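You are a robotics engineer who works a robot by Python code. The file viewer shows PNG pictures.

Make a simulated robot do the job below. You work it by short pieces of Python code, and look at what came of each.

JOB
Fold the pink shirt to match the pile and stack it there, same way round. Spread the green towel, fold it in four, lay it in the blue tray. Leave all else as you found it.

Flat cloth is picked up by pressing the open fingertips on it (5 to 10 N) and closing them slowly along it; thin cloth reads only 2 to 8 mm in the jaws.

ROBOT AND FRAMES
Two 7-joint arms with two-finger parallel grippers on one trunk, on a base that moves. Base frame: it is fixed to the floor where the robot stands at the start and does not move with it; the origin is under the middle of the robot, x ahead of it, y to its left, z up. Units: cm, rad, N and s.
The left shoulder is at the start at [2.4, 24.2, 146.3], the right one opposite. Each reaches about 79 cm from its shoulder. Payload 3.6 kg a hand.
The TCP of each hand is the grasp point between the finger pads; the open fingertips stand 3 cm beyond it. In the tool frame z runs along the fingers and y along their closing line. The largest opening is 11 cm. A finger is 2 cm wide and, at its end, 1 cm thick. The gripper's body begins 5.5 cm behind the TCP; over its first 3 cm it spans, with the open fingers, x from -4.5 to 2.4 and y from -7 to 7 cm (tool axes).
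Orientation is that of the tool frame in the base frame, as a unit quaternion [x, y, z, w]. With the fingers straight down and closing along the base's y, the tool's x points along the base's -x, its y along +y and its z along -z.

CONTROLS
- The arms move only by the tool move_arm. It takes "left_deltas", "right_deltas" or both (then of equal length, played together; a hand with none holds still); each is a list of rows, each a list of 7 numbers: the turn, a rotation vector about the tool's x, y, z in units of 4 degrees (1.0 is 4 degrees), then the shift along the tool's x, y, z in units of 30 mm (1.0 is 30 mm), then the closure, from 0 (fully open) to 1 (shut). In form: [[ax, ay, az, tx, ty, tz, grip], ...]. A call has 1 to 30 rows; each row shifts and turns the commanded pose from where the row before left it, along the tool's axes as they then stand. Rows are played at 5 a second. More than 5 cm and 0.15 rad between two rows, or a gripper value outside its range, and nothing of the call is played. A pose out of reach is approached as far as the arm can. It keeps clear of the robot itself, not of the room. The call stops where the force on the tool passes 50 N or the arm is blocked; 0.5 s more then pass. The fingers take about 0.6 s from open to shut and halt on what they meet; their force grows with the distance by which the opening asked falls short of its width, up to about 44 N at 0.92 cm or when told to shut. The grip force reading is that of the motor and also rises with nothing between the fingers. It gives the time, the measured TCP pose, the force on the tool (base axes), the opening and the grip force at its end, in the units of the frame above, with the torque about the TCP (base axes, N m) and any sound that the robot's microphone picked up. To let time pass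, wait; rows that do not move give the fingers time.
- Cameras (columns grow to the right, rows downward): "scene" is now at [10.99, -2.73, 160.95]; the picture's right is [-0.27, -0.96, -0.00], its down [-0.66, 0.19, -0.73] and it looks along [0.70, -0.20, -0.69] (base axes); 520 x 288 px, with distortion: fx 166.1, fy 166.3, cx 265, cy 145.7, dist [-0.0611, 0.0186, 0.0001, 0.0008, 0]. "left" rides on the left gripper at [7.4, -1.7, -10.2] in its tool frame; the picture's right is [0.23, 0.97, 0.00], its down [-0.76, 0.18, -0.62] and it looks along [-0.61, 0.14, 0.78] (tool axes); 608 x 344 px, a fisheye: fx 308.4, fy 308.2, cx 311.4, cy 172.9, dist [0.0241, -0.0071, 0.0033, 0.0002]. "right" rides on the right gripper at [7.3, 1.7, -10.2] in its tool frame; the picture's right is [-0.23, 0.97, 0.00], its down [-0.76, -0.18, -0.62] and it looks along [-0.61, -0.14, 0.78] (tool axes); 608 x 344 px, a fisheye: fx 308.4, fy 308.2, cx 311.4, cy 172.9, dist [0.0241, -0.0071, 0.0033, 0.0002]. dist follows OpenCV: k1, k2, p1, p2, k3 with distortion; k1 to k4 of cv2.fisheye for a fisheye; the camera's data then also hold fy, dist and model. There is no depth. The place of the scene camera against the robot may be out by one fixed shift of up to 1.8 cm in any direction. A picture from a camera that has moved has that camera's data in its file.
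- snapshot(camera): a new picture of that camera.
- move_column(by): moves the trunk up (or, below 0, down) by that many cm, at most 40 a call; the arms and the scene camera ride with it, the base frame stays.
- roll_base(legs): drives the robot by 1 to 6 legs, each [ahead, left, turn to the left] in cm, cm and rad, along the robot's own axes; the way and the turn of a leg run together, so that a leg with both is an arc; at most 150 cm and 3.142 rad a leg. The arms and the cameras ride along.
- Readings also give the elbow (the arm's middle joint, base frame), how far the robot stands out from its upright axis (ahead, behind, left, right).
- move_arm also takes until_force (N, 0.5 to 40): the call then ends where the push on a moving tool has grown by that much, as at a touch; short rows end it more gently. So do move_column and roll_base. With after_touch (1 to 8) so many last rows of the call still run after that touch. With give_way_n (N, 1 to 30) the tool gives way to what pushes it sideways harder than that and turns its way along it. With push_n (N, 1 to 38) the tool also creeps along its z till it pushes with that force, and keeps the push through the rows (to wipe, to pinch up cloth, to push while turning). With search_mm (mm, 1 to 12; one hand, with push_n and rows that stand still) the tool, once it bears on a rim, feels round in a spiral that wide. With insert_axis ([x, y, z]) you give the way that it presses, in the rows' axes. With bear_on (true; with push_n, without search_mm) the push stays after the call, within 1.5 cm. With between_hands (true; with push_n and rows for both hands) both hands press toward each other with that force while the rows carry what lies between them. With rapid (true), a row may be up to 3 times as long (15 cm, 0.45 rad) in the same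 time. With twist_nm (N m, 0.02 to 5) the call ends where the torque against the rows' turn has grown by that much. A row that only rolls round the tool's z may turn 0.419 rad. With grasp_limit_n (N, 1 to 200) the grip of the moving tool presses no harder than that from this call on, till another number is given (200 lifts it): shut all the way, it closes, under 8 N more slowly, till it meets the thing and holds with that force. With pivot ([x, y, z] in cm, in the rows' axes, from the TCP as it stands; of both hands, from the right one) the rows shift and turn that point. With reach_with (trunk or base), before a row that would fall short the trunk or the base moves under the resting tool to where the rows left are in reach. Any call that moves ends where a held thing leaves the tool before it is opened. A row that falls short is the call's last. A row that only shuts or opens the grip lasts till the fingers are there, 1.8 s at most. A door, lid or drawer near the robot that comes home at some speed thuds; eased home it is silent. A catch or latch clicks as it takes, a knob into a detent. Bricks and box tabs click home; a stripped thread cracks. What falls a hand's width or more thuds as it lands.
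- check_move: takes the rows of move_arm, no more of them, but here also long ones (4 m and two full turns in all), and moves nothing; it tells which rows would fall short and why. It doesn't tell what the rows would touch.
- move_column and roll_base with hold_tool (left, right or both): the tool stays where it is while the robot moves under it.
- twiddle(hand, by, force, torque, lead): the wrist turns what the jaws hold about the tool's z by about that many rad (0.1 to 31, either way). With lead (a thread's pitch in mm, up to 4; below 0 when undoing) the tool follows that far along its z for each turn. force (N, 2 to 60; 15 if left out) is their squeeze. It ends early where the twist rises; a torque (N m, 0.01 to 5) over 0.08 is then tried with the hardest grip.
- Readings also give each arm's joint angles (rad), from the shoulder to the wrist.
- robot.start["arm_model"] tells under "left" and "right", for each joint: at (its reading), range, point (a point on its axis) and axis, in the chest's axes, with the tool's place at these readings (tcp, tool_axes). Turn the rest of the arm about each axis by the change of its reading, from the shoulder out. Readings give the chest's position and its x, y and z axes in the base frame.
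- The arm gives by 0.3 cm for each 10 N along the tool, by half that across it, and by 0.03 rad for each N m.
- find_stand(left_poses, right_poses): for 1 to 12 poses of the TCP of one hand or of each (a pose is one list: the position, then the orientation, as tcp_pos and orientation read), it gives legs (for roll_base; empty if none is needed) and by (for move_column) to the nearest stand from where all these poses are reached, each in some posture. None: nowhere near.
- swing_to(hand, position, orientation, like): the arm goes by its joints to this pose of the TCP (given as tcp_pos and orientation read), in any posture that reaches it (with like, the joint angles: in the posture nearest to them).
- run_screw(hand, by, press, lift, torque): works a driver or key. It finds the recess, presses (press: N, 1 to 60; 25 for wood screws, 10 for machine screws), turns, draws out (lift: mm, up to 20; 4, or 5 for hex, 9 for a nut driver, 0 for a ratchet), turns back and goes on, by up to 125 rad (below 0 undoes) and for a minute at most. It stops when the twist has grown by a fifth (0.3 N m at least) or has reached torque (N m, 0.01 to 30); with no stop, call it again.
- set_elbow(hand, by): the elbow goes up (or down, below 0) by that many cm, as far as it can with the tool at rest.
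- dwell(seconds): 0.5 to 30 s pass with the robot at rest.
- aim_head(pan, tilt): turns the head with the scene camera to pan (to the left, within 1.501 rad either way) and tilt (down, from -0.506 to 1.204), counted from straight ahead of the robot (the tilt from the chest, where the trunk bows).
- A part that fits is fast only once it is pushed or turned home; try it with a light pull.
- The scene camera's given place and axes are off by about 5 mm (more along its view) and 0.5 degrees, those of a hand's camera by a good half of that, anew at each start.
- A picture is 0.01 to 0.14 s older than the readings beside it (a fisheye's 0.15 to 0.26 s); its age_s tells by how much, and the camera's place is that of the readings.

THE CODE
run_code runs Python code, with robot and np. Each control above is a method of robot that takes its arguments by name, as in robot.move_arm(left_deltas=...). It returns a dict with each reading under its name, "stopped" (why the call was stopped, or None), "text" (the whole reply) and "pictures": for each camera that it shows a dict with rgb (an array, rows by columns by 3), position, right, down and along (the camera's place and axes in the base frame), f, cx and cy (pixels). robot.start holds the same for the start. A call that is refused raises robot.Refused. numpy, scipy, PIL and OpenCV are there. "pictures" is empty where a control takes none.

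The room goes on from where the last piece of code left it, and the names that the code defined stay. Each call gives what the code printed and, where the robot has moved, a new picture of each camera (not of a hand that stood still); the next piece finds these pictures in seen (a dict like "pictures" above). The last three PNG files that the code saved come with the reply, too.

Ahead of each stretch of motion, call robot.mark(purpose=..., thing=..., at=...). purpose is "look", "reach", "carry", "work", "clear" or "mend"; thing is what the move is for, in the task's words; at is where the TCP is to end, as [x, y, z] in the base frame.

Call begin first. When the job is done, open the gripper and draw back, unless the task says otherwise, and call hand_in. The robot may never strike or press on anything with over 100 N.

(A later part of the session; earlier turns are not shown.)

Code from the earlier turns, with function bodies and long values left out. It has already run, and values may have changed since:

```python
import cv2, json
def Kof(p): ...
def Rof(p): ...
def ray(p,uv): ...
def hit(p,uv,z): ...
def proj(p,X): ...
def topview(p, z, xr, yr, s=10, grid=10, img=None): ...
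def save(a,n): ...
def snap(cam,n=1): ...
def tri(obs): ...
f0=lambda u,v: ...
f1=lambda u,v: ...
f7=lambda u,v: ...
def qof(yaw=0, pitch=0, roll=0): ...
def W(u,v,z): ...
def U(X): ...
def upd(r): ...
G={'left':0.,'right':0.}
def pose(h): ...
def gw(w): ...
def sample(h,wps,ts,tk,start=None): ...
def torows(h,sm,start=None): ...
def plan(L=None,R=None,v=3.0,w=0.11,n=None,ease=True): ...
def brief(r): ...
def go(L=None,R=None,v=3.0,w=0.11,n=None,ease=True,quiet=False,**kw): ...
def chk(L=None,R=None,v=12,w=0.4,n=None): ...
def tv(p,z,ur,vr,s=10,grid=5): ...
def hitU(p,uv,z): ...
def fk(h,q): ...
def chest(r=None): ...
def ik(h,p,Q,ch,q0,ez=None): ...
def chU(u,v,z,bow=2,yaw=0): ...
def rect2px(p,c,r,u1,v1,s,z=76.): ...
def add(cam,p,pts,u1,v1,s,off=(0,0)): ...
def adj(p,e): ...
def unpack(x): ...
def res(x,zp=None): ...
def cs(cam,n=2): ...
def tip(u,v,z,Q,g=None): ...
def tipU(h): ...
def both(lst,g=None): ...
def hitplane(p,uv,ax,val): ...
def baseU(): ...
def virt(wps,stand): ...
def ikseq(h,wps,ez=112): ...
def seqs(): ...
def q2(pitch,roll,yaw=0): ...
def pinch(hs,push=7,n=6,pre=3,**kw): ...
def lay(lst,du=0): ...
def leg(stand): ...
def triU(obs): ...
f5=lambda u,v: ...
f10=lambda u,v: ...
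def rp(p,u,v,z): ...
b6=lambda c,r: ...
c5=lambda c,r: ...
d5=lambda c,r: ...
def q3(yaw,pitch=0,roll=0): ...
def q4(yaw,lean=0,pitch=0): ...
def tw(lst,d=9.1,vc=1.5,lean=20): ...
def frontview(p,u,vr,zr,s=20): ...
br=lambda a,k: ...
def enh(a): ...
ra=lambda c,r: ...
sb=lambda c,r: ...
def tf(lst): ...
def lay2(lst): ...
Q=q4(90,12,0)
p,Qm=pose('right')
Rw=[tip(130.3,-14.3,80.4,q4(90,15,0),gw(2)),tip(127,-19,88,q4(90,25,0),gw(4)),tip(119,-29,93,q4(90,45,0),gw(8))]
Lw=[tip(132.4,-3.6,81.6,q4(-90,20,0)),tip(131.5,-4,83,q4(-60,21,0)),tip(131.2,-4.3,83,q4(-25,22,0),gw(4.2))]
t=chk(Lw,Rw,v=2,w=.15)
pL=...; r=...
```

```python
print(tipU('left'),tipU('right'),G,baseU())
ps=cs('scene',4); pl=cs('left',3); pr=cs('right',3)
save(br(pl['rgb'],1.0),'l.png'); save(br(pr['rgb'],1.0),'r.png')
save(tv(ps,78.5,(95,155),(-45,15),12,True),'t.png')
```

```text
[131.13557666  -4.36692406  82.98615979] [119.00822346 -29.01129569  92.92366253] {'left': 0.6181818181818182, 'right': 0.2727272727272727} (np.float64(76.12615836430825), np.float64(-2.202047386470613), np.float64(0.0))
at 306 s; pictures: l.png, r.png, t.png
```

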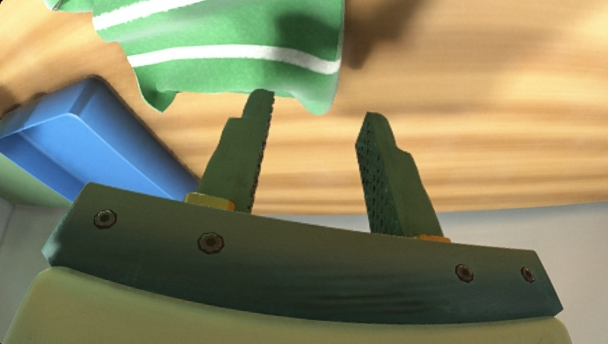

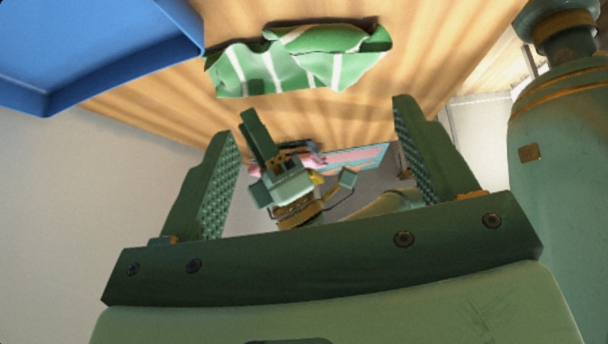

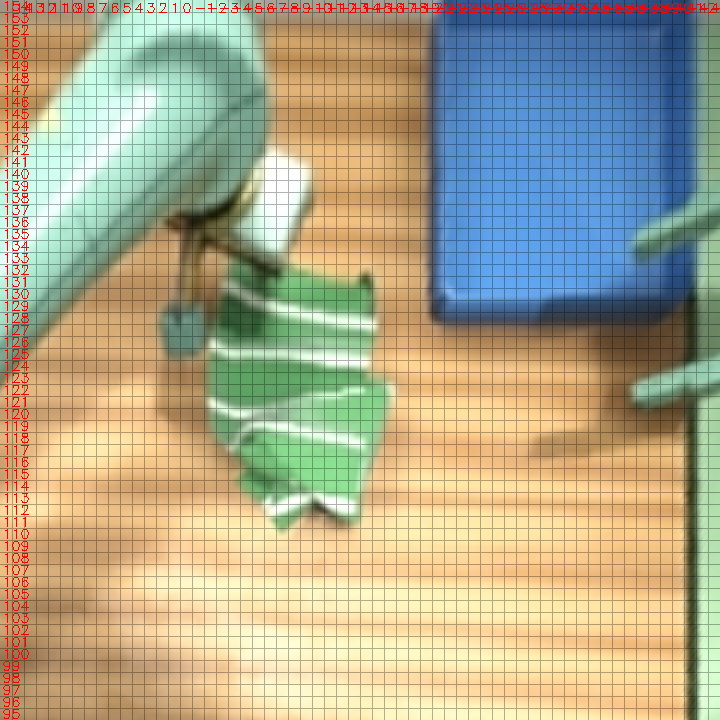

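```python
def crop(p,x0,y0,x1,y1,k=4,b=1.0):
    return cv2.resize(br(p['rgb'],b)[y0:y1,x0:x1],None,fx=k,fy=k,interpolation=cv2.INTER_CUBIC)
save(crop(pl,60,0,420,170,3),'l.png'); save(crop(pr,170,0,420,140,4),'r.png')
save(tv(pl,79.5,(115,140),(-20,5),30,2),'t.png')
print(U(pl['position']),U(pr['position']))
for px in [(325,115),(340,75),(343,40),(345,5),(162,112),(178,93),(300,100)]:
    print(px,[hitU(pl,px,z).round(1) for z in (78.5,79.5,80.5)])
```

```text
[120.11192829  -1.4369016   92.27178416] [117.08615495 -44.34766955  97.29192229]
(325, 115) [array([[135.4,  -5.2,  78.5]]), array([[134.3,  -5. ,  79.5]]), array([[133.2,  -4.7,  80.5]])]
(340, 75) [array([[132. ,  -3.7,  78.5]]), array([[131.1,  -3.5,  79.5]]), array([[130.2,  -3.4,  80.5]])]
(343, 40) [array([[129.5,  -3.1,  78.5]]), array([[128.8,  -3. ,  79.5]]), array([[128.2,  -2.9,  80.5]])]
(345, 5) [array([[127.4,  -2.7,  78.5]]), array([[126.9,  -2.6,  79.5]]), array([[126.4,  -2.5,  80.5]])]
(162, 112) [array([[133.1, -17.4,  78.5]]), array([[132.1, -16.2,  79.5]]), array([[131.2, -15. ,  80.5]])]
(178, 93) [array([[131.5, -14.8,  78.5]]), array([[130.7, -13.8,  79.5]]), array([[129.9, -12.8,  80.5]])]
(300, 100) [array([[133.7,  -6.6,  78.5]]), array([[132.7,  -6.2,  79.5]]), array([[131.8,  -5.8,  80.5]])]
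at 306 s; pictures: l.png, r.png, t.png
```

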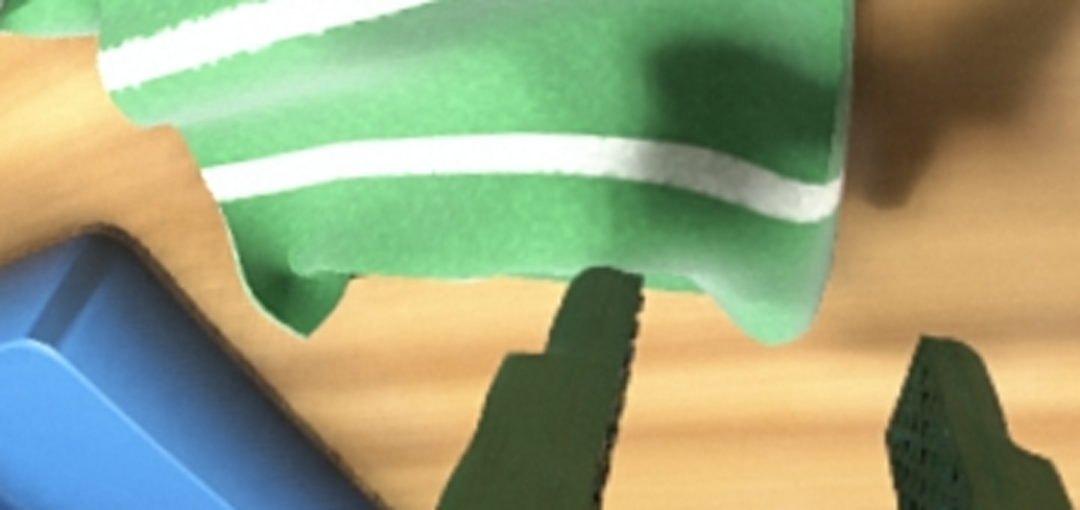

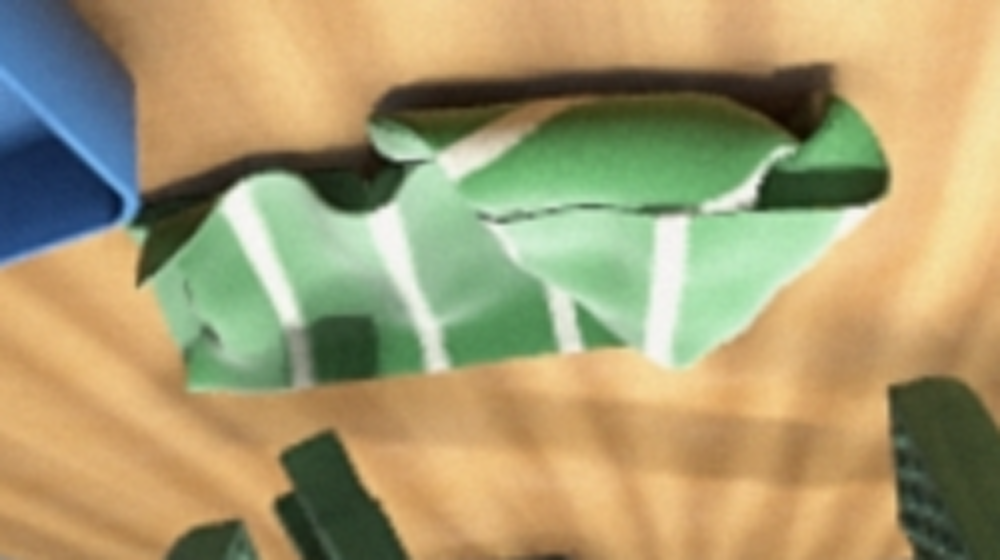

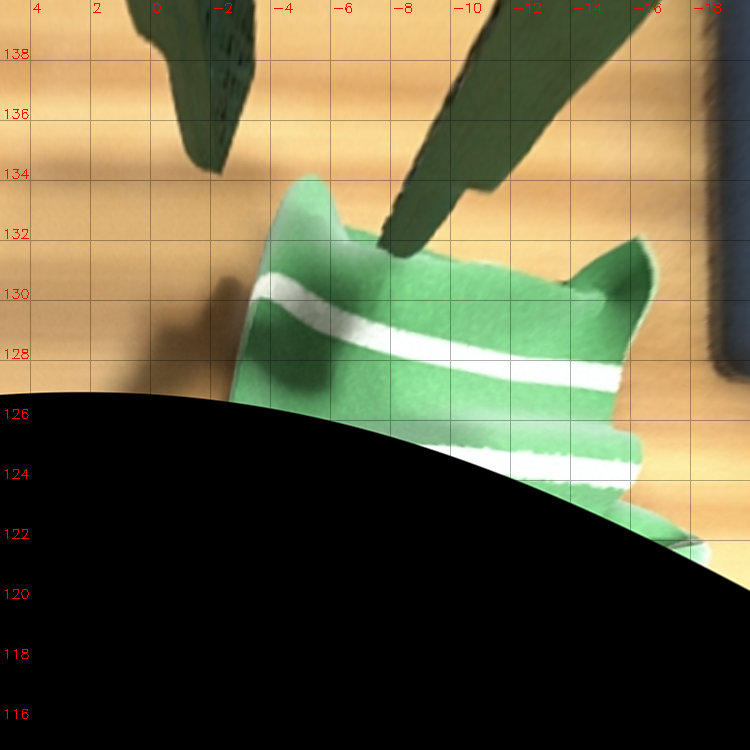

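```python
Ql=q4(-21,20,0)
robot.mark(purpose='reach',thing='green towel',at=[float(x) for x in tip(131.8,-3.9,78.4,Ql)[0]])
r=go(L=[tip(131.6,-3.9,80.6,Ql,gw(4.1))],v=1.2,quiet=True)
r=go(L=[tip(131.8,-3.9,77.6,Ql)],v=0.45,ease=False,until_force=3)
print(tipU('left'))
pl=cs('left',2); pr=cs('right',2)
save(crop(pl,100,0,480,220,3),'l.png'); save(crop(pr,170,0,420,140,4),'r.png')
```

```text
t 309.5 stop stopped in row 7 (left hand): the force on the tool changed by as much as was asked; the commanded pose now lies on the row's line, as far along as the tool got
 left uvz [130.75  -3.57  81.29] F [ 0.9 -0.1  2.2] w 4.10 g 0.1 elbow [104.  19. 100.] q [ 0.82 -0.02 -0.92  1.14  0.83 -1.56  0.94]
 right uvz [118.97 -31.1   95.06] F [ 0.4 -0.1 -0.2] w 8.12 g 0.0 elbow [ 92. -55. 115.] q [ 0.92  1.23 -1.07  1.74  2.43 -1.3  -1.  ]
 base [75.69, -8.43, -0.082] chest [ 80.4  -2.1 122.8] out [57.0, 30.0, 31.0, 60.0]
 left joints allow a turn about the tool's z of: [4.189, -1.92] | stopped in row 7 (left hand): the force on the tool changed by as much as was asked; the commanded pose now lies on the row's line, as far along as the tool got
  err left [-0.09 -0.04  0.87] 0.3
[131.72105832  -3.93599759  78.47422533]
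at 310 s; pictures: scene, left, l.png, r.png
```

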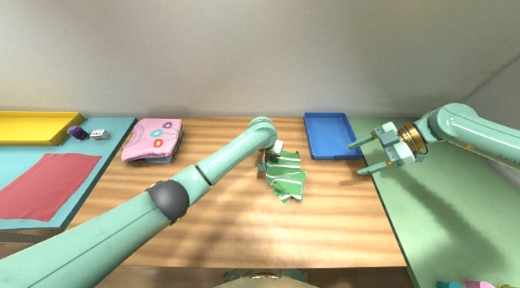

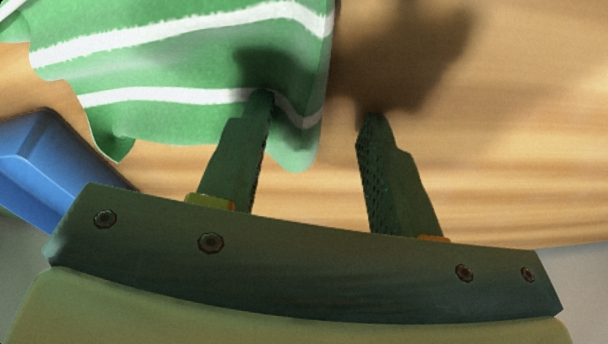

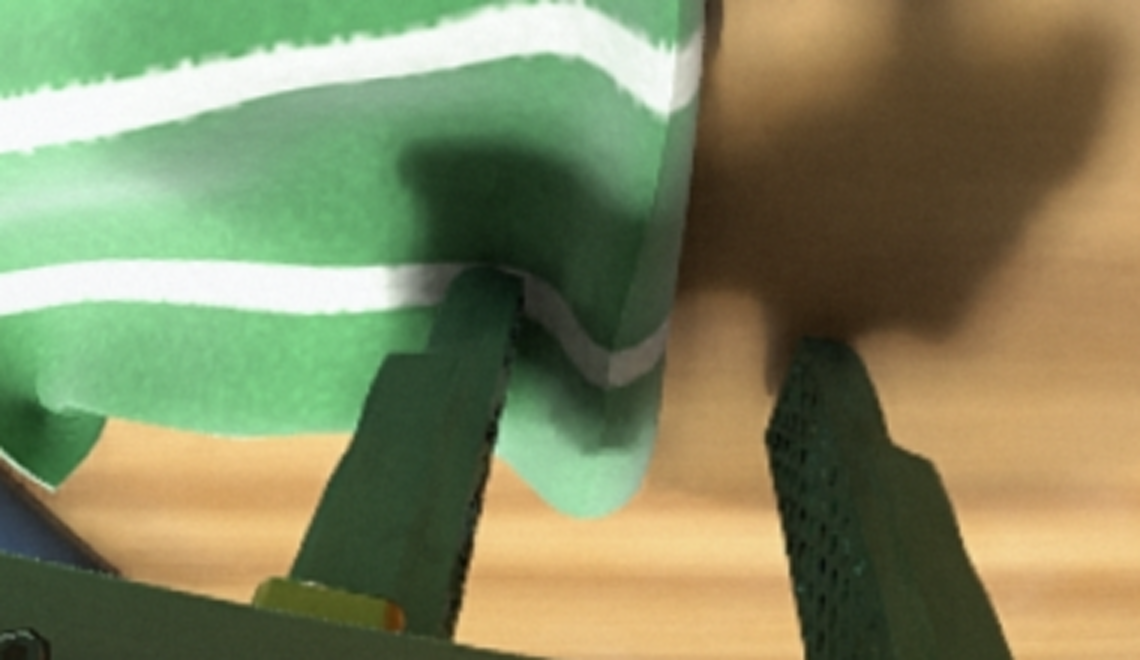

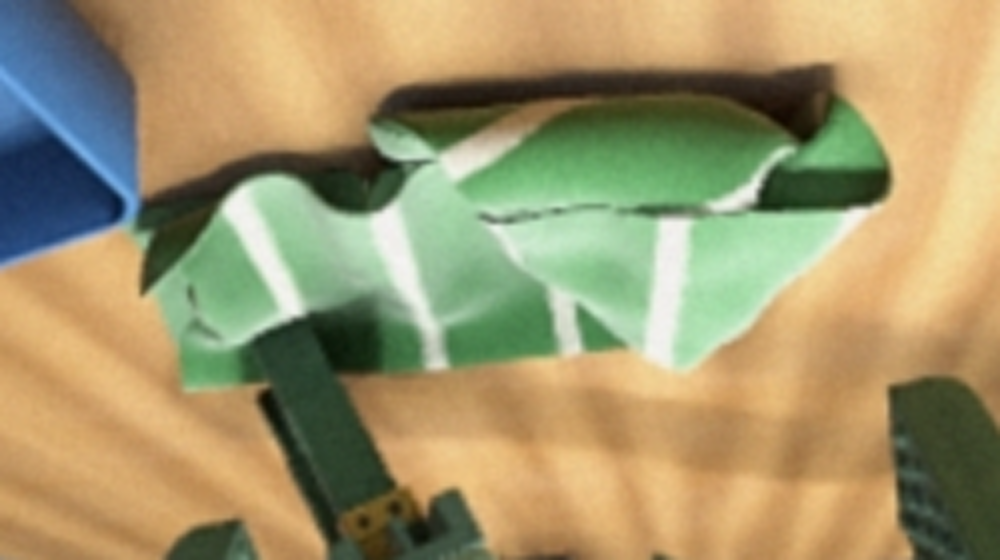

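```python
robot.mark(purpose='work',thing='green towel',at=[float(x) for x in pose('left')[0]])
r=pinch(['left'],push=5,n=6,pre=1)
ST=(77,-10,-10)
Lw=[tip(130.5,-5,86,q4(-30,22,0),1.0),tip(125,-11,93,q4(-55,25,5),1.0)]+virt([tip(118,-32,95,q4(-90,30,10),1.0)],ST)
Rw=[tip(119,-29.5,92.5,q4(90,46,0),G['right']),tip(118,-29,91,q4(92,50,0),G['right'])]+virt([tip(118,-42,88,q4(90,55,0),gw(9))],ST)
print([U(w[0]).round(1) for w in Lw],[U(w[0]).round(1) for w in Rw])
chk(Lw,Rw)
pl=cs('left',2);save(crop(pl,100,0,480,220,3),'l.png')
```

```text
t 312.1 stop None
 left uvz [130.8   -3.58  81.26] F [-0.1 -0.4  5.7] w 0.22 g 29.0 elbow [104.  19. 100.] q [ 0.82 -0.02 -0.92  1.14  0.83 -1.55  0.93]
 right uvz [118.96 -31.11  95.07] F [ 0.4 -0.2 -0.3] w 8.12 g 0.0 elbow [ 92. -55. 115.] q [ 0.92  1.23 -1.07  1.74  2.43 -1.3  -1.  ]
 base [75.69, -8.43, -0.082] chest [ 80.3  -2.1 122.8] out [57.0, 30.0, 31.0, 60.0]
 left joints allow a turn about the tool's z of: [4.189, -1.92]
[array([129.5,  -4.4,  88.8]), array([124. , -10. ,  95.6]), array([119.6, -15.3,  97.6])] [array([119. , -31.7,  94.6]), array([118.1, -31.3,  92.9]), array([122.5, -29. ,  89.7])]
every row is in reach
at 312 s; pictures: scene, left, l.png
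```

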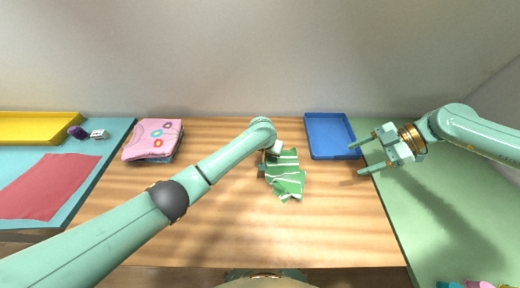

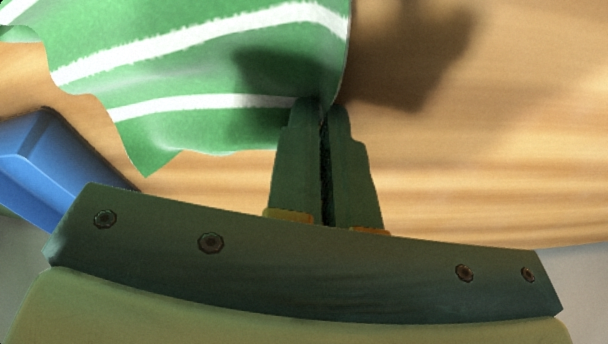

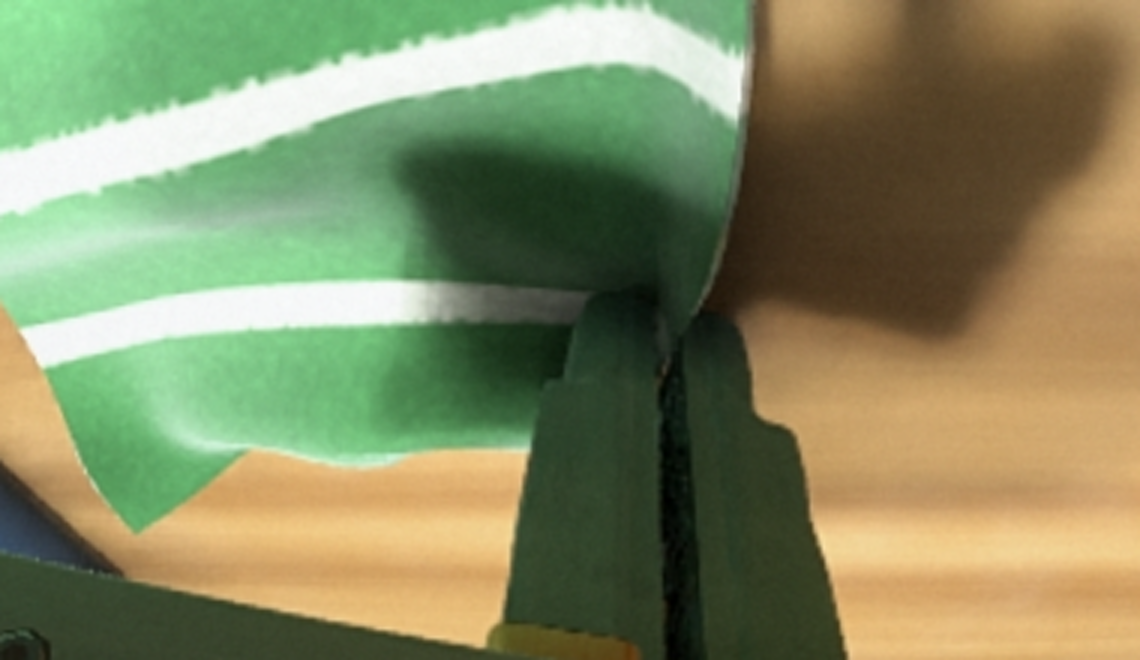

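```python
robot.mark(purpose='work',thing='green towel',at=[float(x) for x in Lw[-1][0]])
r=go(L=Lw,v=2.2,w=0.1)
ps=cs('scene',3);pl=cs('left',2);pr=cs('right',2)
save(crop(ps,220,100,380,220,6),'s.png');save(crop(pr,120,0,480,260,3),'r.png')
```

```text
t 315.6 stop None
 left uvz [119.74 -15.38  97.31] F [ 1.2 -0.3  0.2] w 0.22 g 28.9 elbow [105.  18. 102.] q [ 0.9  -0.05 -1.01  1.68  1.22 -1.86  0.39]
 right uvz [119.   -31.11  95.06] F [ 0.3 -0.1 -0.2] w 8.12 g 0.1 elbow [ 92. -55. 115.] q [ 0.92  1.23 -1.07  1.74  2.43 -1.3  -1.  ]
 base [75.69, -8.43, -0.082] chest [ 80.4  -2.1 122.8] out [48.0, 30.0, 30.0, 60.0]
 left joints allow a turn about the tool's z of: [3.491, -1.745]
  err left [ 0.12 -0.03 -0.25] 0.3
at 316 s; pictures: scene, left, s.png, r.png
```

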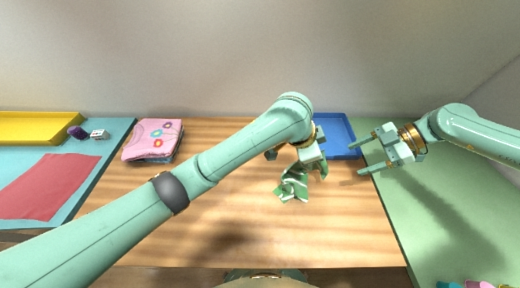

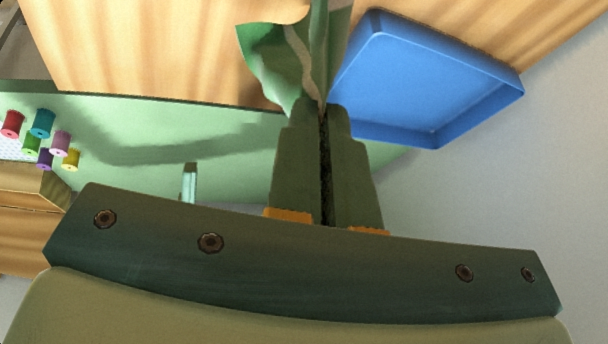

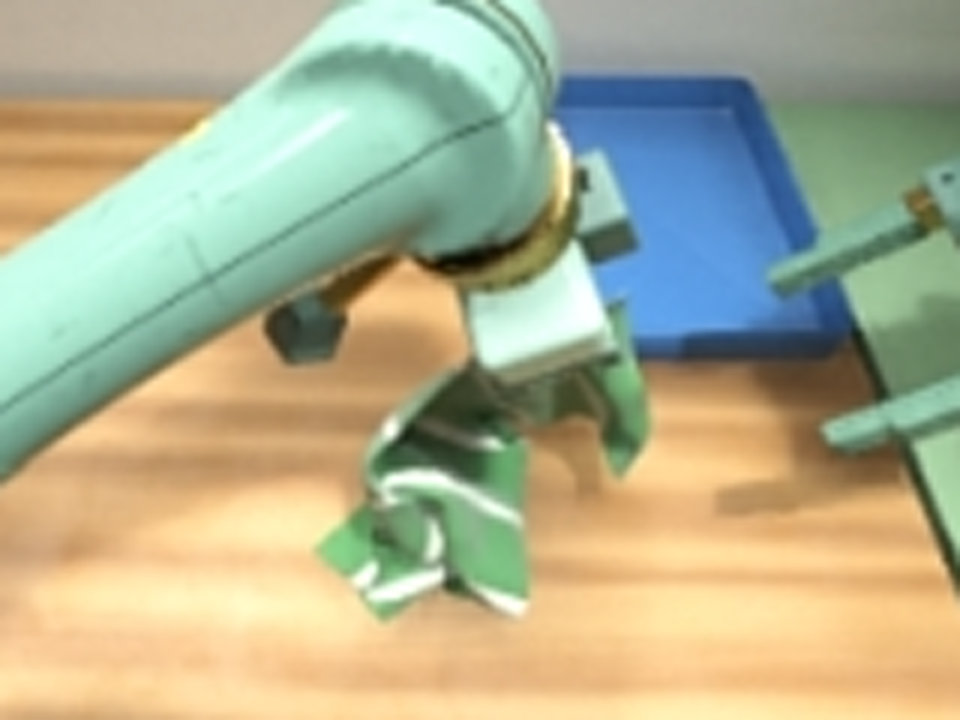

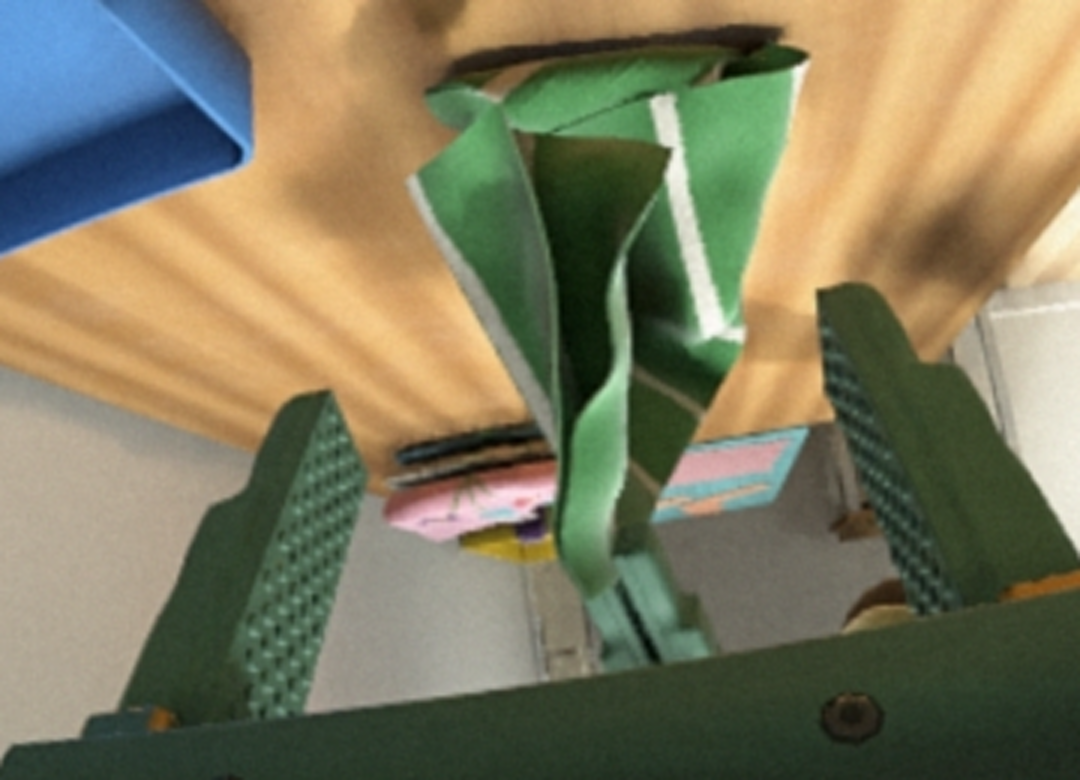

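```python
ps=cs('scene',5);pl=cs('left',4);pr=cs('right',4)
save(crop(pl,200,0,400,140,6,1.3),'l.png');save(crop(pr,240,0,400,210,5,1.3),'r.png');save(crop(ps,270,130,345,210,12),'s.png')
print(triU([(pr,(342.7,49)),(pl,(236,26))]),triU([(pr,(342.7,49)),(ps,(323.3,179.7))]),triU([(pl,(236,26)),(ps,(323.3,179.7))]))
print(tipU('left'),U(pl['position']))
```

```text
(array([116.1, -21. ,  84.7]), [0.19, 0.19]) (array([116. , -21.3,  84.9]), [0.11, 0.11]) (array([116.4, -21.5,  84.2]), [0.1, 0.1])
[120.44939036 -16.77163205  94.74599204] [115.12137534  -5.21062928 102.0060394 ]
at 316 s; pictures: l.png, r.png, s.png
```

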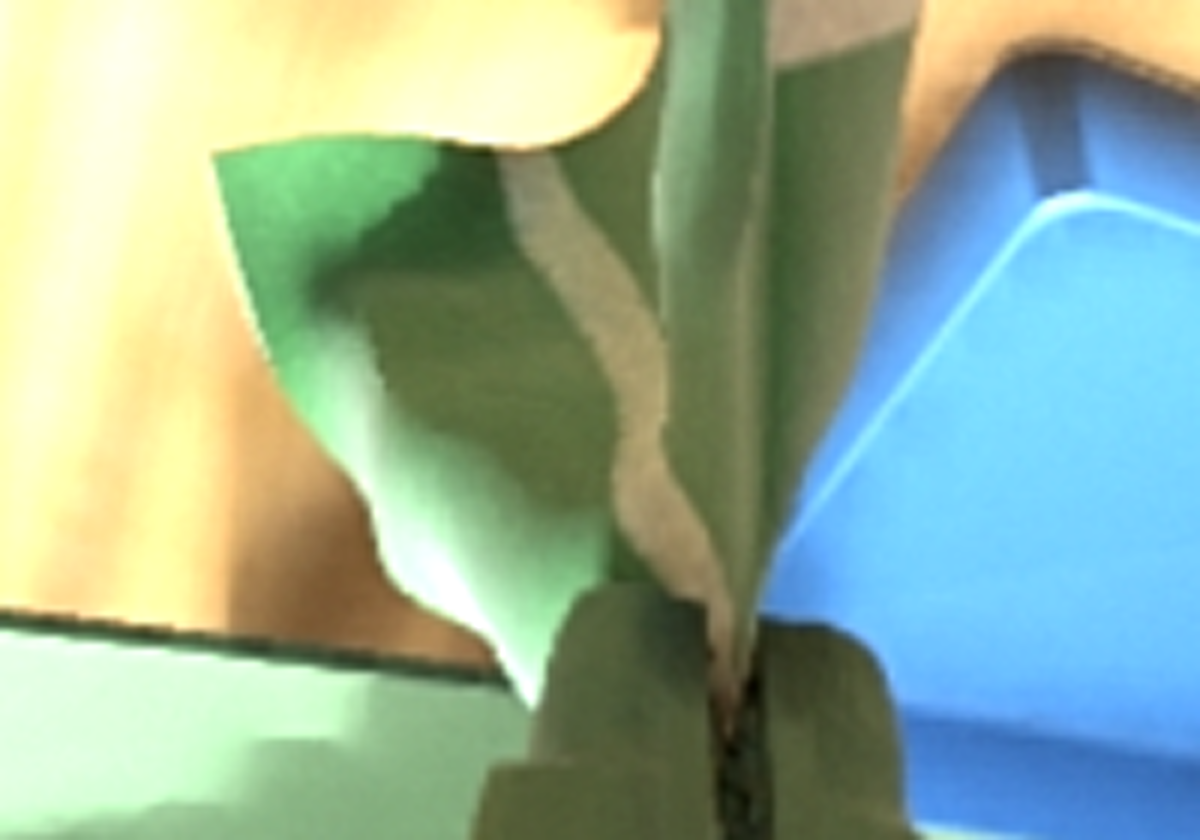

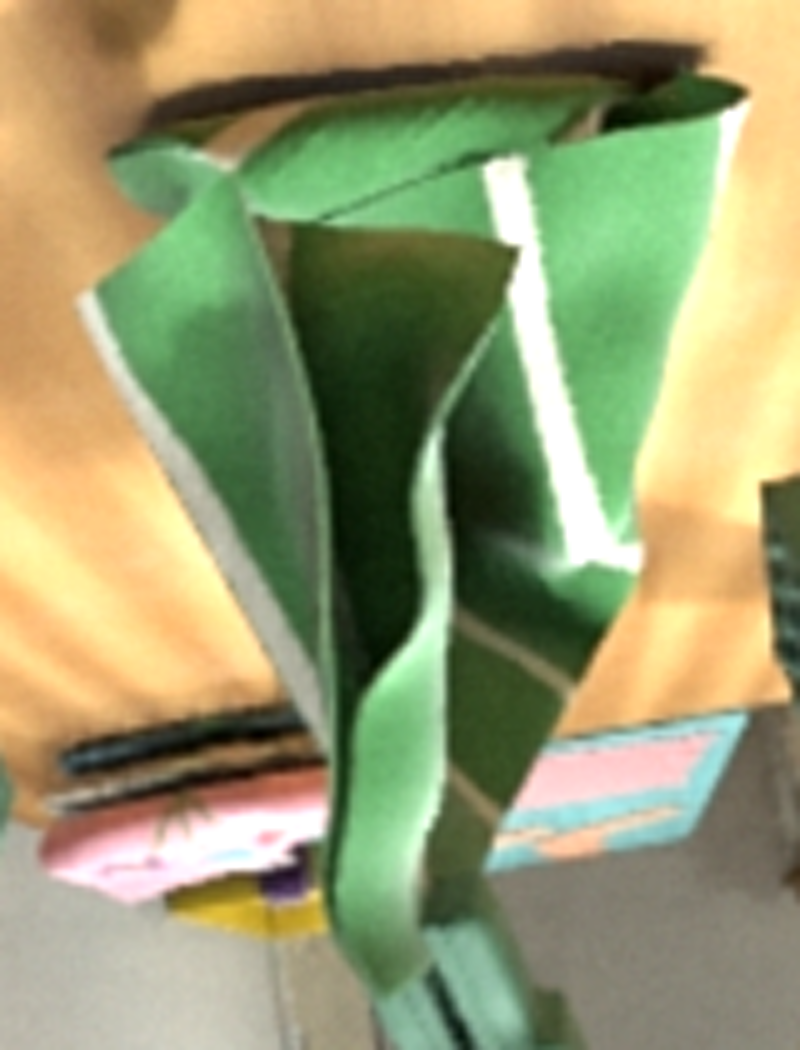

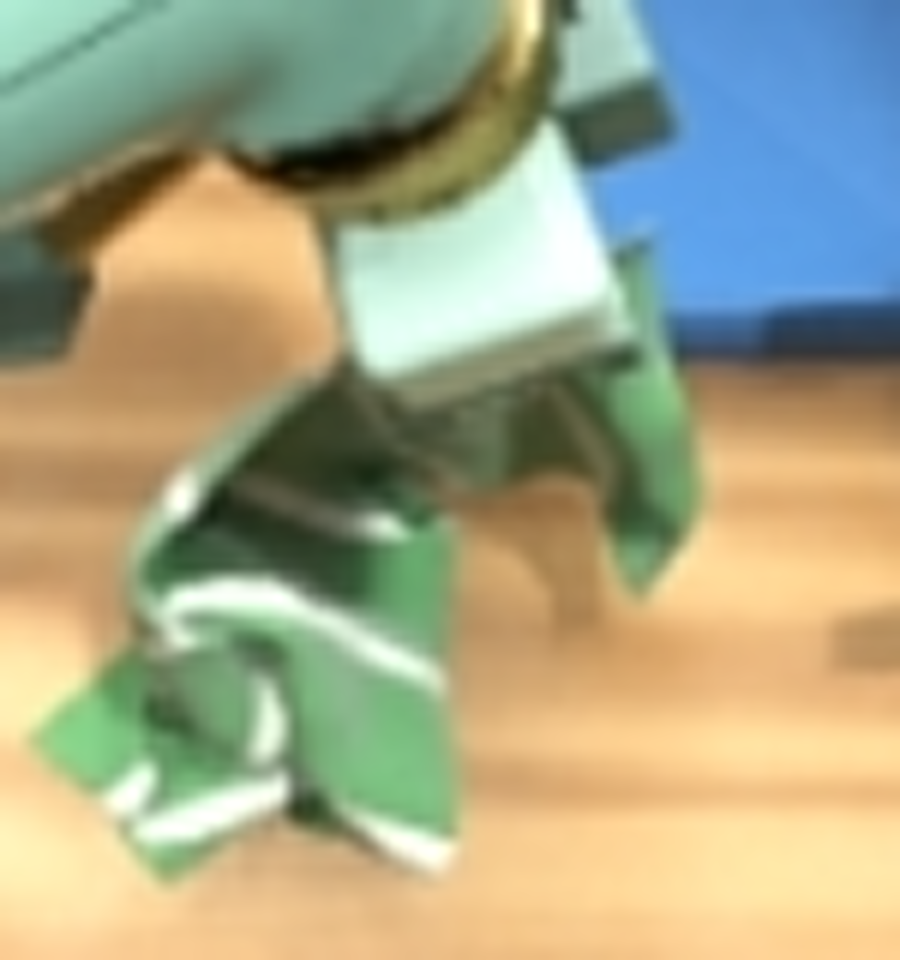

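```python
def rayU(p,px):
    a=hitU(p,px,70.);o=U(p['position']);d=a-o
    if d[2]>0: d=-d
    return o,d/np.linalg.norm(d)
print('foldcorner',triU([(pr,(240+385/5,998/5)),(ps,(270+645/12,130+235/12))]))
fc=triU([(pr,(240+385/5,998/5)),(ps,(270+645/12,130+235/12))])[0]
print('near len',np.linalg.norm(fc-np.array([116.2,-21.2,84.6])))
def pu(p,X): return proj(p,np.array([W(*X)]))[0].round(0)
for name,px in (('farcorner',(287,33)),('flare',(256.5,59)),('far edge mid',(304,85))):
    o,d=rayU(pr,px)
    for t in np.arange(24,35,1.5):
        X=o+d*t;print(name,X.round(1),'d',np.linalg.norm(X-fc).round(1),'dtip',np.linalg.norm(X-tipU('left')).round(1),pu(pl,X),pu(ps,X))
```

```text
foldcorner (array([120.2, -19.1,  96.4]), [0.16, 0.16])
near len 12.635268101627297
Traceback (most recent call last):
  File "code86", line 10, in <module>
    o,d=rayU(pr,px)
        ~~~~^^^^^^^
  File "code86", line 3, in rayU
    if d[2]>0: d=-d
       ~^^^
IndexError: index 2 is out of bounds for axis 0 with size 1
at 316 s; pictures: none, as the robot has not moved
```

```python
def rayU(p,px):
    a=np.ravel(hitU(p,px,70.));o=U(p['position']);d=a-o
    if d[2]>0: d=-d
    return o,d/np.linalg.norm(d)
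def pu(p,X): return np.ravel(proj(p,np.array([W(*X)]))).round(0)
for name,px in (('farcorner',(287,33)),('flare',(256.5,59)),('far edge mid',(304,85))):
    o,d=rayU(pr,px)
    for t in np.arange(24,35,1.5):
        X=o+d*t;print(name,X.round(1),'d',np.linalg.norm(X-fc).round(1),'dtip',np.linalg.norm(X-tipU('left')).round(1),pu(pl,X),pu(ps,X))
```

```text
farcorner [119.9 -24.4  84.2] d 13.3 dtip 13.1 [271.  59.] [329. 171.]
farcorner [120.  -23.2  83.3] d 13.7 dtip 13.1 [277.  43.] [325. 171.]
farcorner [120.2 -21.9  82.5] d 14.2 dtip 13.3 [284.  26.] [321. 172.]
farcorner [120.4 -20.7  81.7] d 14.8 dtip 13.6 [291.   9.] [317. 173.]
farcorner [120.6 -19.5  80.9] d 15.5 dtip 14.1 [298.  -7.] [313. 174.]
farcorner [120.7 -18.2  80.1] d 16.4 dtip 14.8 [305. -24.] [309. 174.]
farcorner [120.9 -17.   79.2] d 17.3 dtip 15.5 [312. -41.] [305. 175.]
farcorner [121.1 -15.7  78.4] d 18.3 dtip 16.4 [319. -57.] [301. 175.]
flare [122.5 -24.1  85.6] d 12.1 dtip 11.9 [303.  75.] [328. 162.]
flare [122.9 -22.8  84.9] d 12.4 dtip 11.8 [312.  60.] [324. 162.]
flare [123.2 -21.6  84.1] d 12.9 dtip 12.0 [321.  44.] [319. 163.]
flare [123.5 -20.3  83.4] d 13.5 dtip 12.3 [330.  29.] [315. 163.]
flare [123.9 -19.   82.7] d 14.2 dtip 12.8 [340.  13.] [311. 163.]
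flare [124.2 -17.8  81.9] d 15.1 dtip 13.4 [350.  -3.] [307. 163.]
flare [124.5 -16.5  81.2] d 16.0 dtip 14.2 [360. -19.] [303. 164.]
flare [124.9 -15.2  80.5] d 17.0 dtip 15.0 [370. -34.] [299. 164.]
far edge mid [119.5 -22.4  87.8] d 9.2 dtip 9.0 [272.  78.] [327. 166.]
far edge mid [119.6 -21.   87.2] d 9.4 dtip 8.7 [279.  60.] [322. 167.]
far edge mid [119.8 -19.7  86.7] d 9.8 dtip 8.6 [287.  41.] [318. 167.]
far edge mid [119.9 -18.3  86.1] d 10.4 dtip 8.8 [296.  22.] [313. 168.]
far edge mid [120.1 -16.9  85.5] d 11.1 dtip 9.3 [305.   2.] [309. 168.]
far edge mid [120.2 -15.6  84.9] d 12.0 dtip 9.9 [314. -19.] [304. 169.]
far edge mid [120.4 -14.2  84.3] d 13.1 dtip 10.8 [324. -40.] [300. 169.]
far edge mid [120.5 -12.8  83.7] d 14.2 dtip 11.7 [335. -61.] [295. 170.]
at 316 s; pictures: none, as the robot has not moved
```

```python
robot.mark(purpose='carry',thing='green towel',at=[float(x) for x in tip(118,-32,95,q4(-90,30,10))[0]])
r=upd(robot.roll_base(legs=[leg(ST)]));brief(r)
print(baseU(),tipU('left'),tipU('right'))
ps=cs('scene',5);pl=cs('left',4);pr=cs('right',4)
save(crop(pl,180,0,420,140,5,1.3),'l.png');save(crop(pr,200,0,440,210,4,1.3),'r.png');save(crop(ps,240,120,360,220,8),'s.png')
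```

```text
t 317.8 stop None
 left uvz [117.58 -30.58  97.33] F [ 1.  -0.8  0.2] w 0.22 g 28.4 elbow [109.   5. 102.] q [ 0.9  -0.05 -1.01  1.68  1.22 -1.86  0.39]
 right uvz [114.07 -45.94  95.09] F [0.3 0.  0. ] w 8.12 g 0.1 elbow [ 84. -65. 115.] q [ 0.92  1.23 -1.07  1.74  2.43 -1.3  -1.  ]
 base [76.14, -16.14, -0.264] chest [ 81.2 -10.6 122.8] out [48.0, 32.0, 30.0, 60.0]
(np.float64(77.20615804212879), np.float64(-9.84928222632662), np.float64(-10.427831871380983)) [118.02786617 -32.07366265  94.76594893] [114.45061038 -43.85902796  92.9649271 ]
at 319 s; pictures: scene, right, left, l.png, r.png, s.png
```

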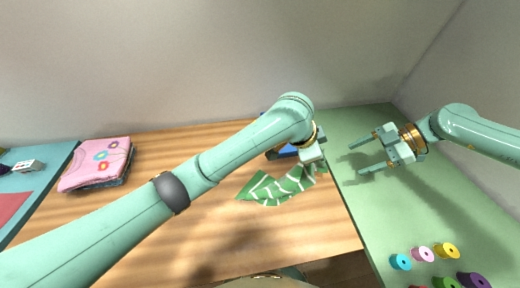

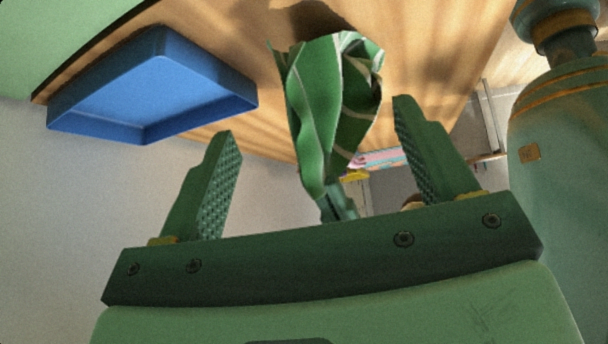

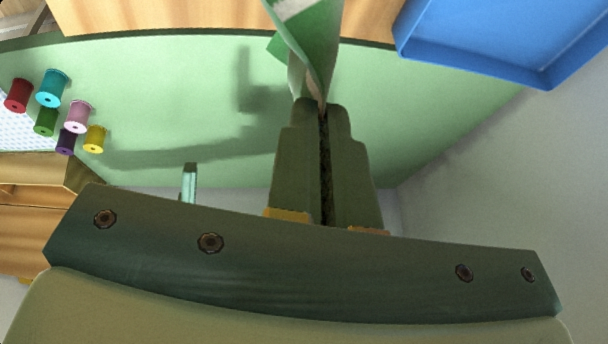

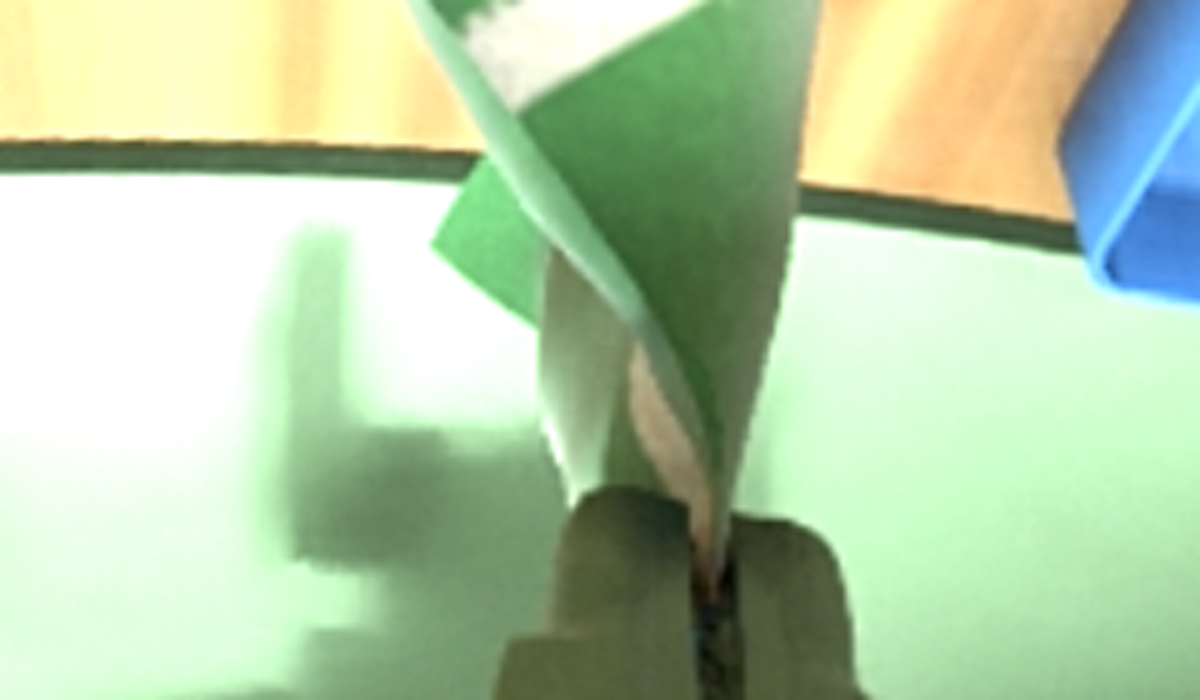

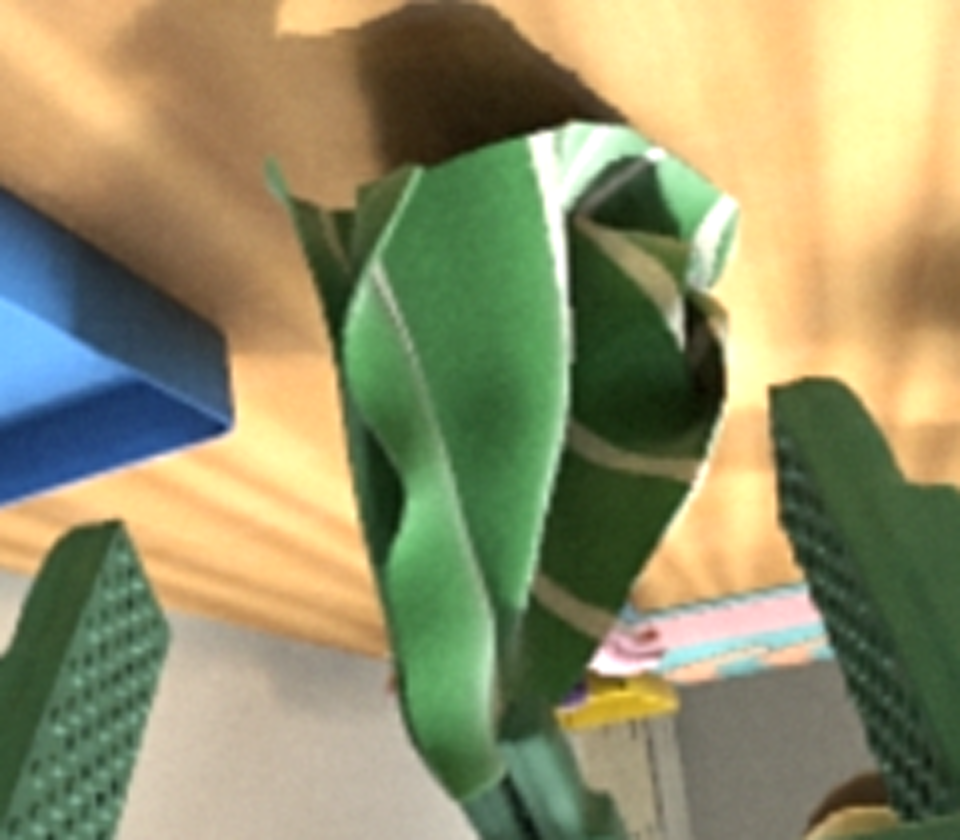

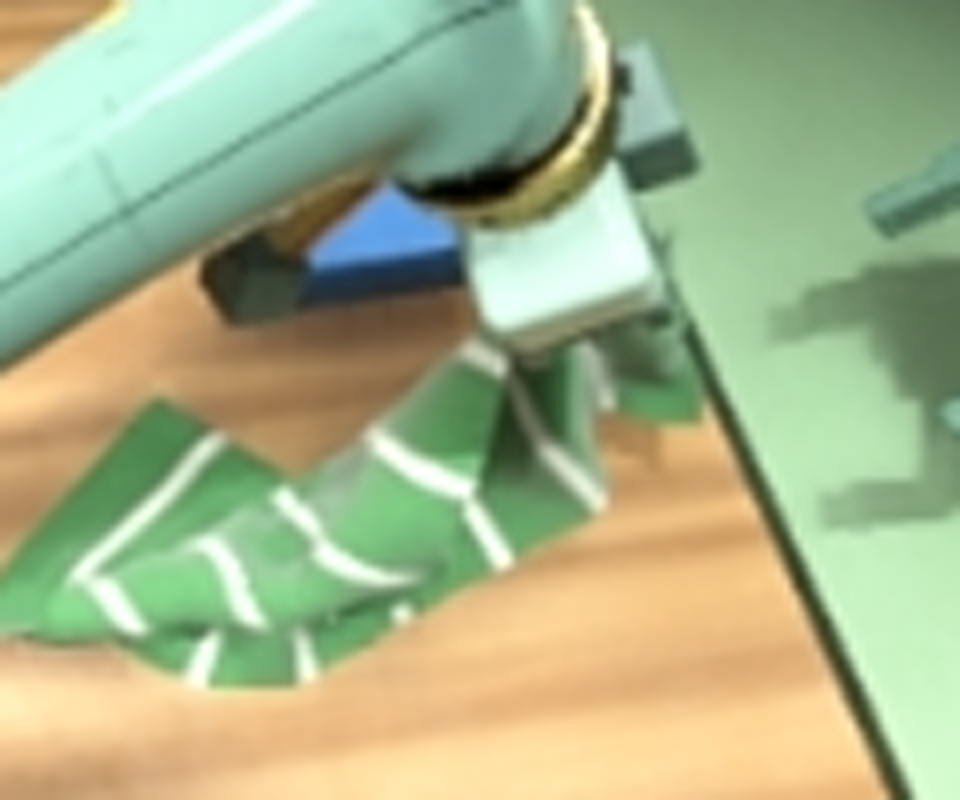

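```python
pr=cs('right',8)
save(crop(pr,255,20,365,130,9,1.6),'r.png');save(crop(pr,265,110,365,215,9,1.6),'r2.png')
print('near',triU([(pr,(304.5,42)),(pl,(266.4,49))]),triU([(pr,(304.5,42)),(ps,(327.5,172.5))]),triU([(pl,(266.4,49)),(ps,(327.5,172.5))]))
print('alt',triU([(pr,(290,46)),(pl,(266.4,49))]),triU([(pr,(290,46)),(ps,(327.5,172.5))]))
print('fold',triU([(pr,(200+465/4,200)),(ps,(240+668/8,120+232/8))]))
print('stripe1',triU([(pr,(200+540/4,133/4)),(ps,(240+610/8,120+408/8))]))
print('stripe2',triU([(pr,(200+655/4,152/4)),(ps,(240+603/8,120+510/8))]))
save(crop(cs('scene',10),295,140,345,195,18,1.3),'s.png')
```

```text
near (array([115.5, -38. ,  84.5]), [0.15, 0.15]) (array([115.3, -38.4,  84.7]), [0.05, 0.05]) (array([115.7, -38.8,  83.8]), [0.05, 0.05])
alt (array([116. , -38.2,  84.5]), [0.43, 0.43]) (array([115.9, -38.6,  84.6]), [0.48, 0.48])
fold (array([117.5, -34.3,  96.4]), [0.11, 0.11])
stripe1 (array([115. , -35.2,  83.6]), [1.94, 1.94])
stripe2 (array([111.8, -33.4,  83.3]), [0.88, 0.88])
at 319 s; pictures: r.png, r2.png, s.png
```

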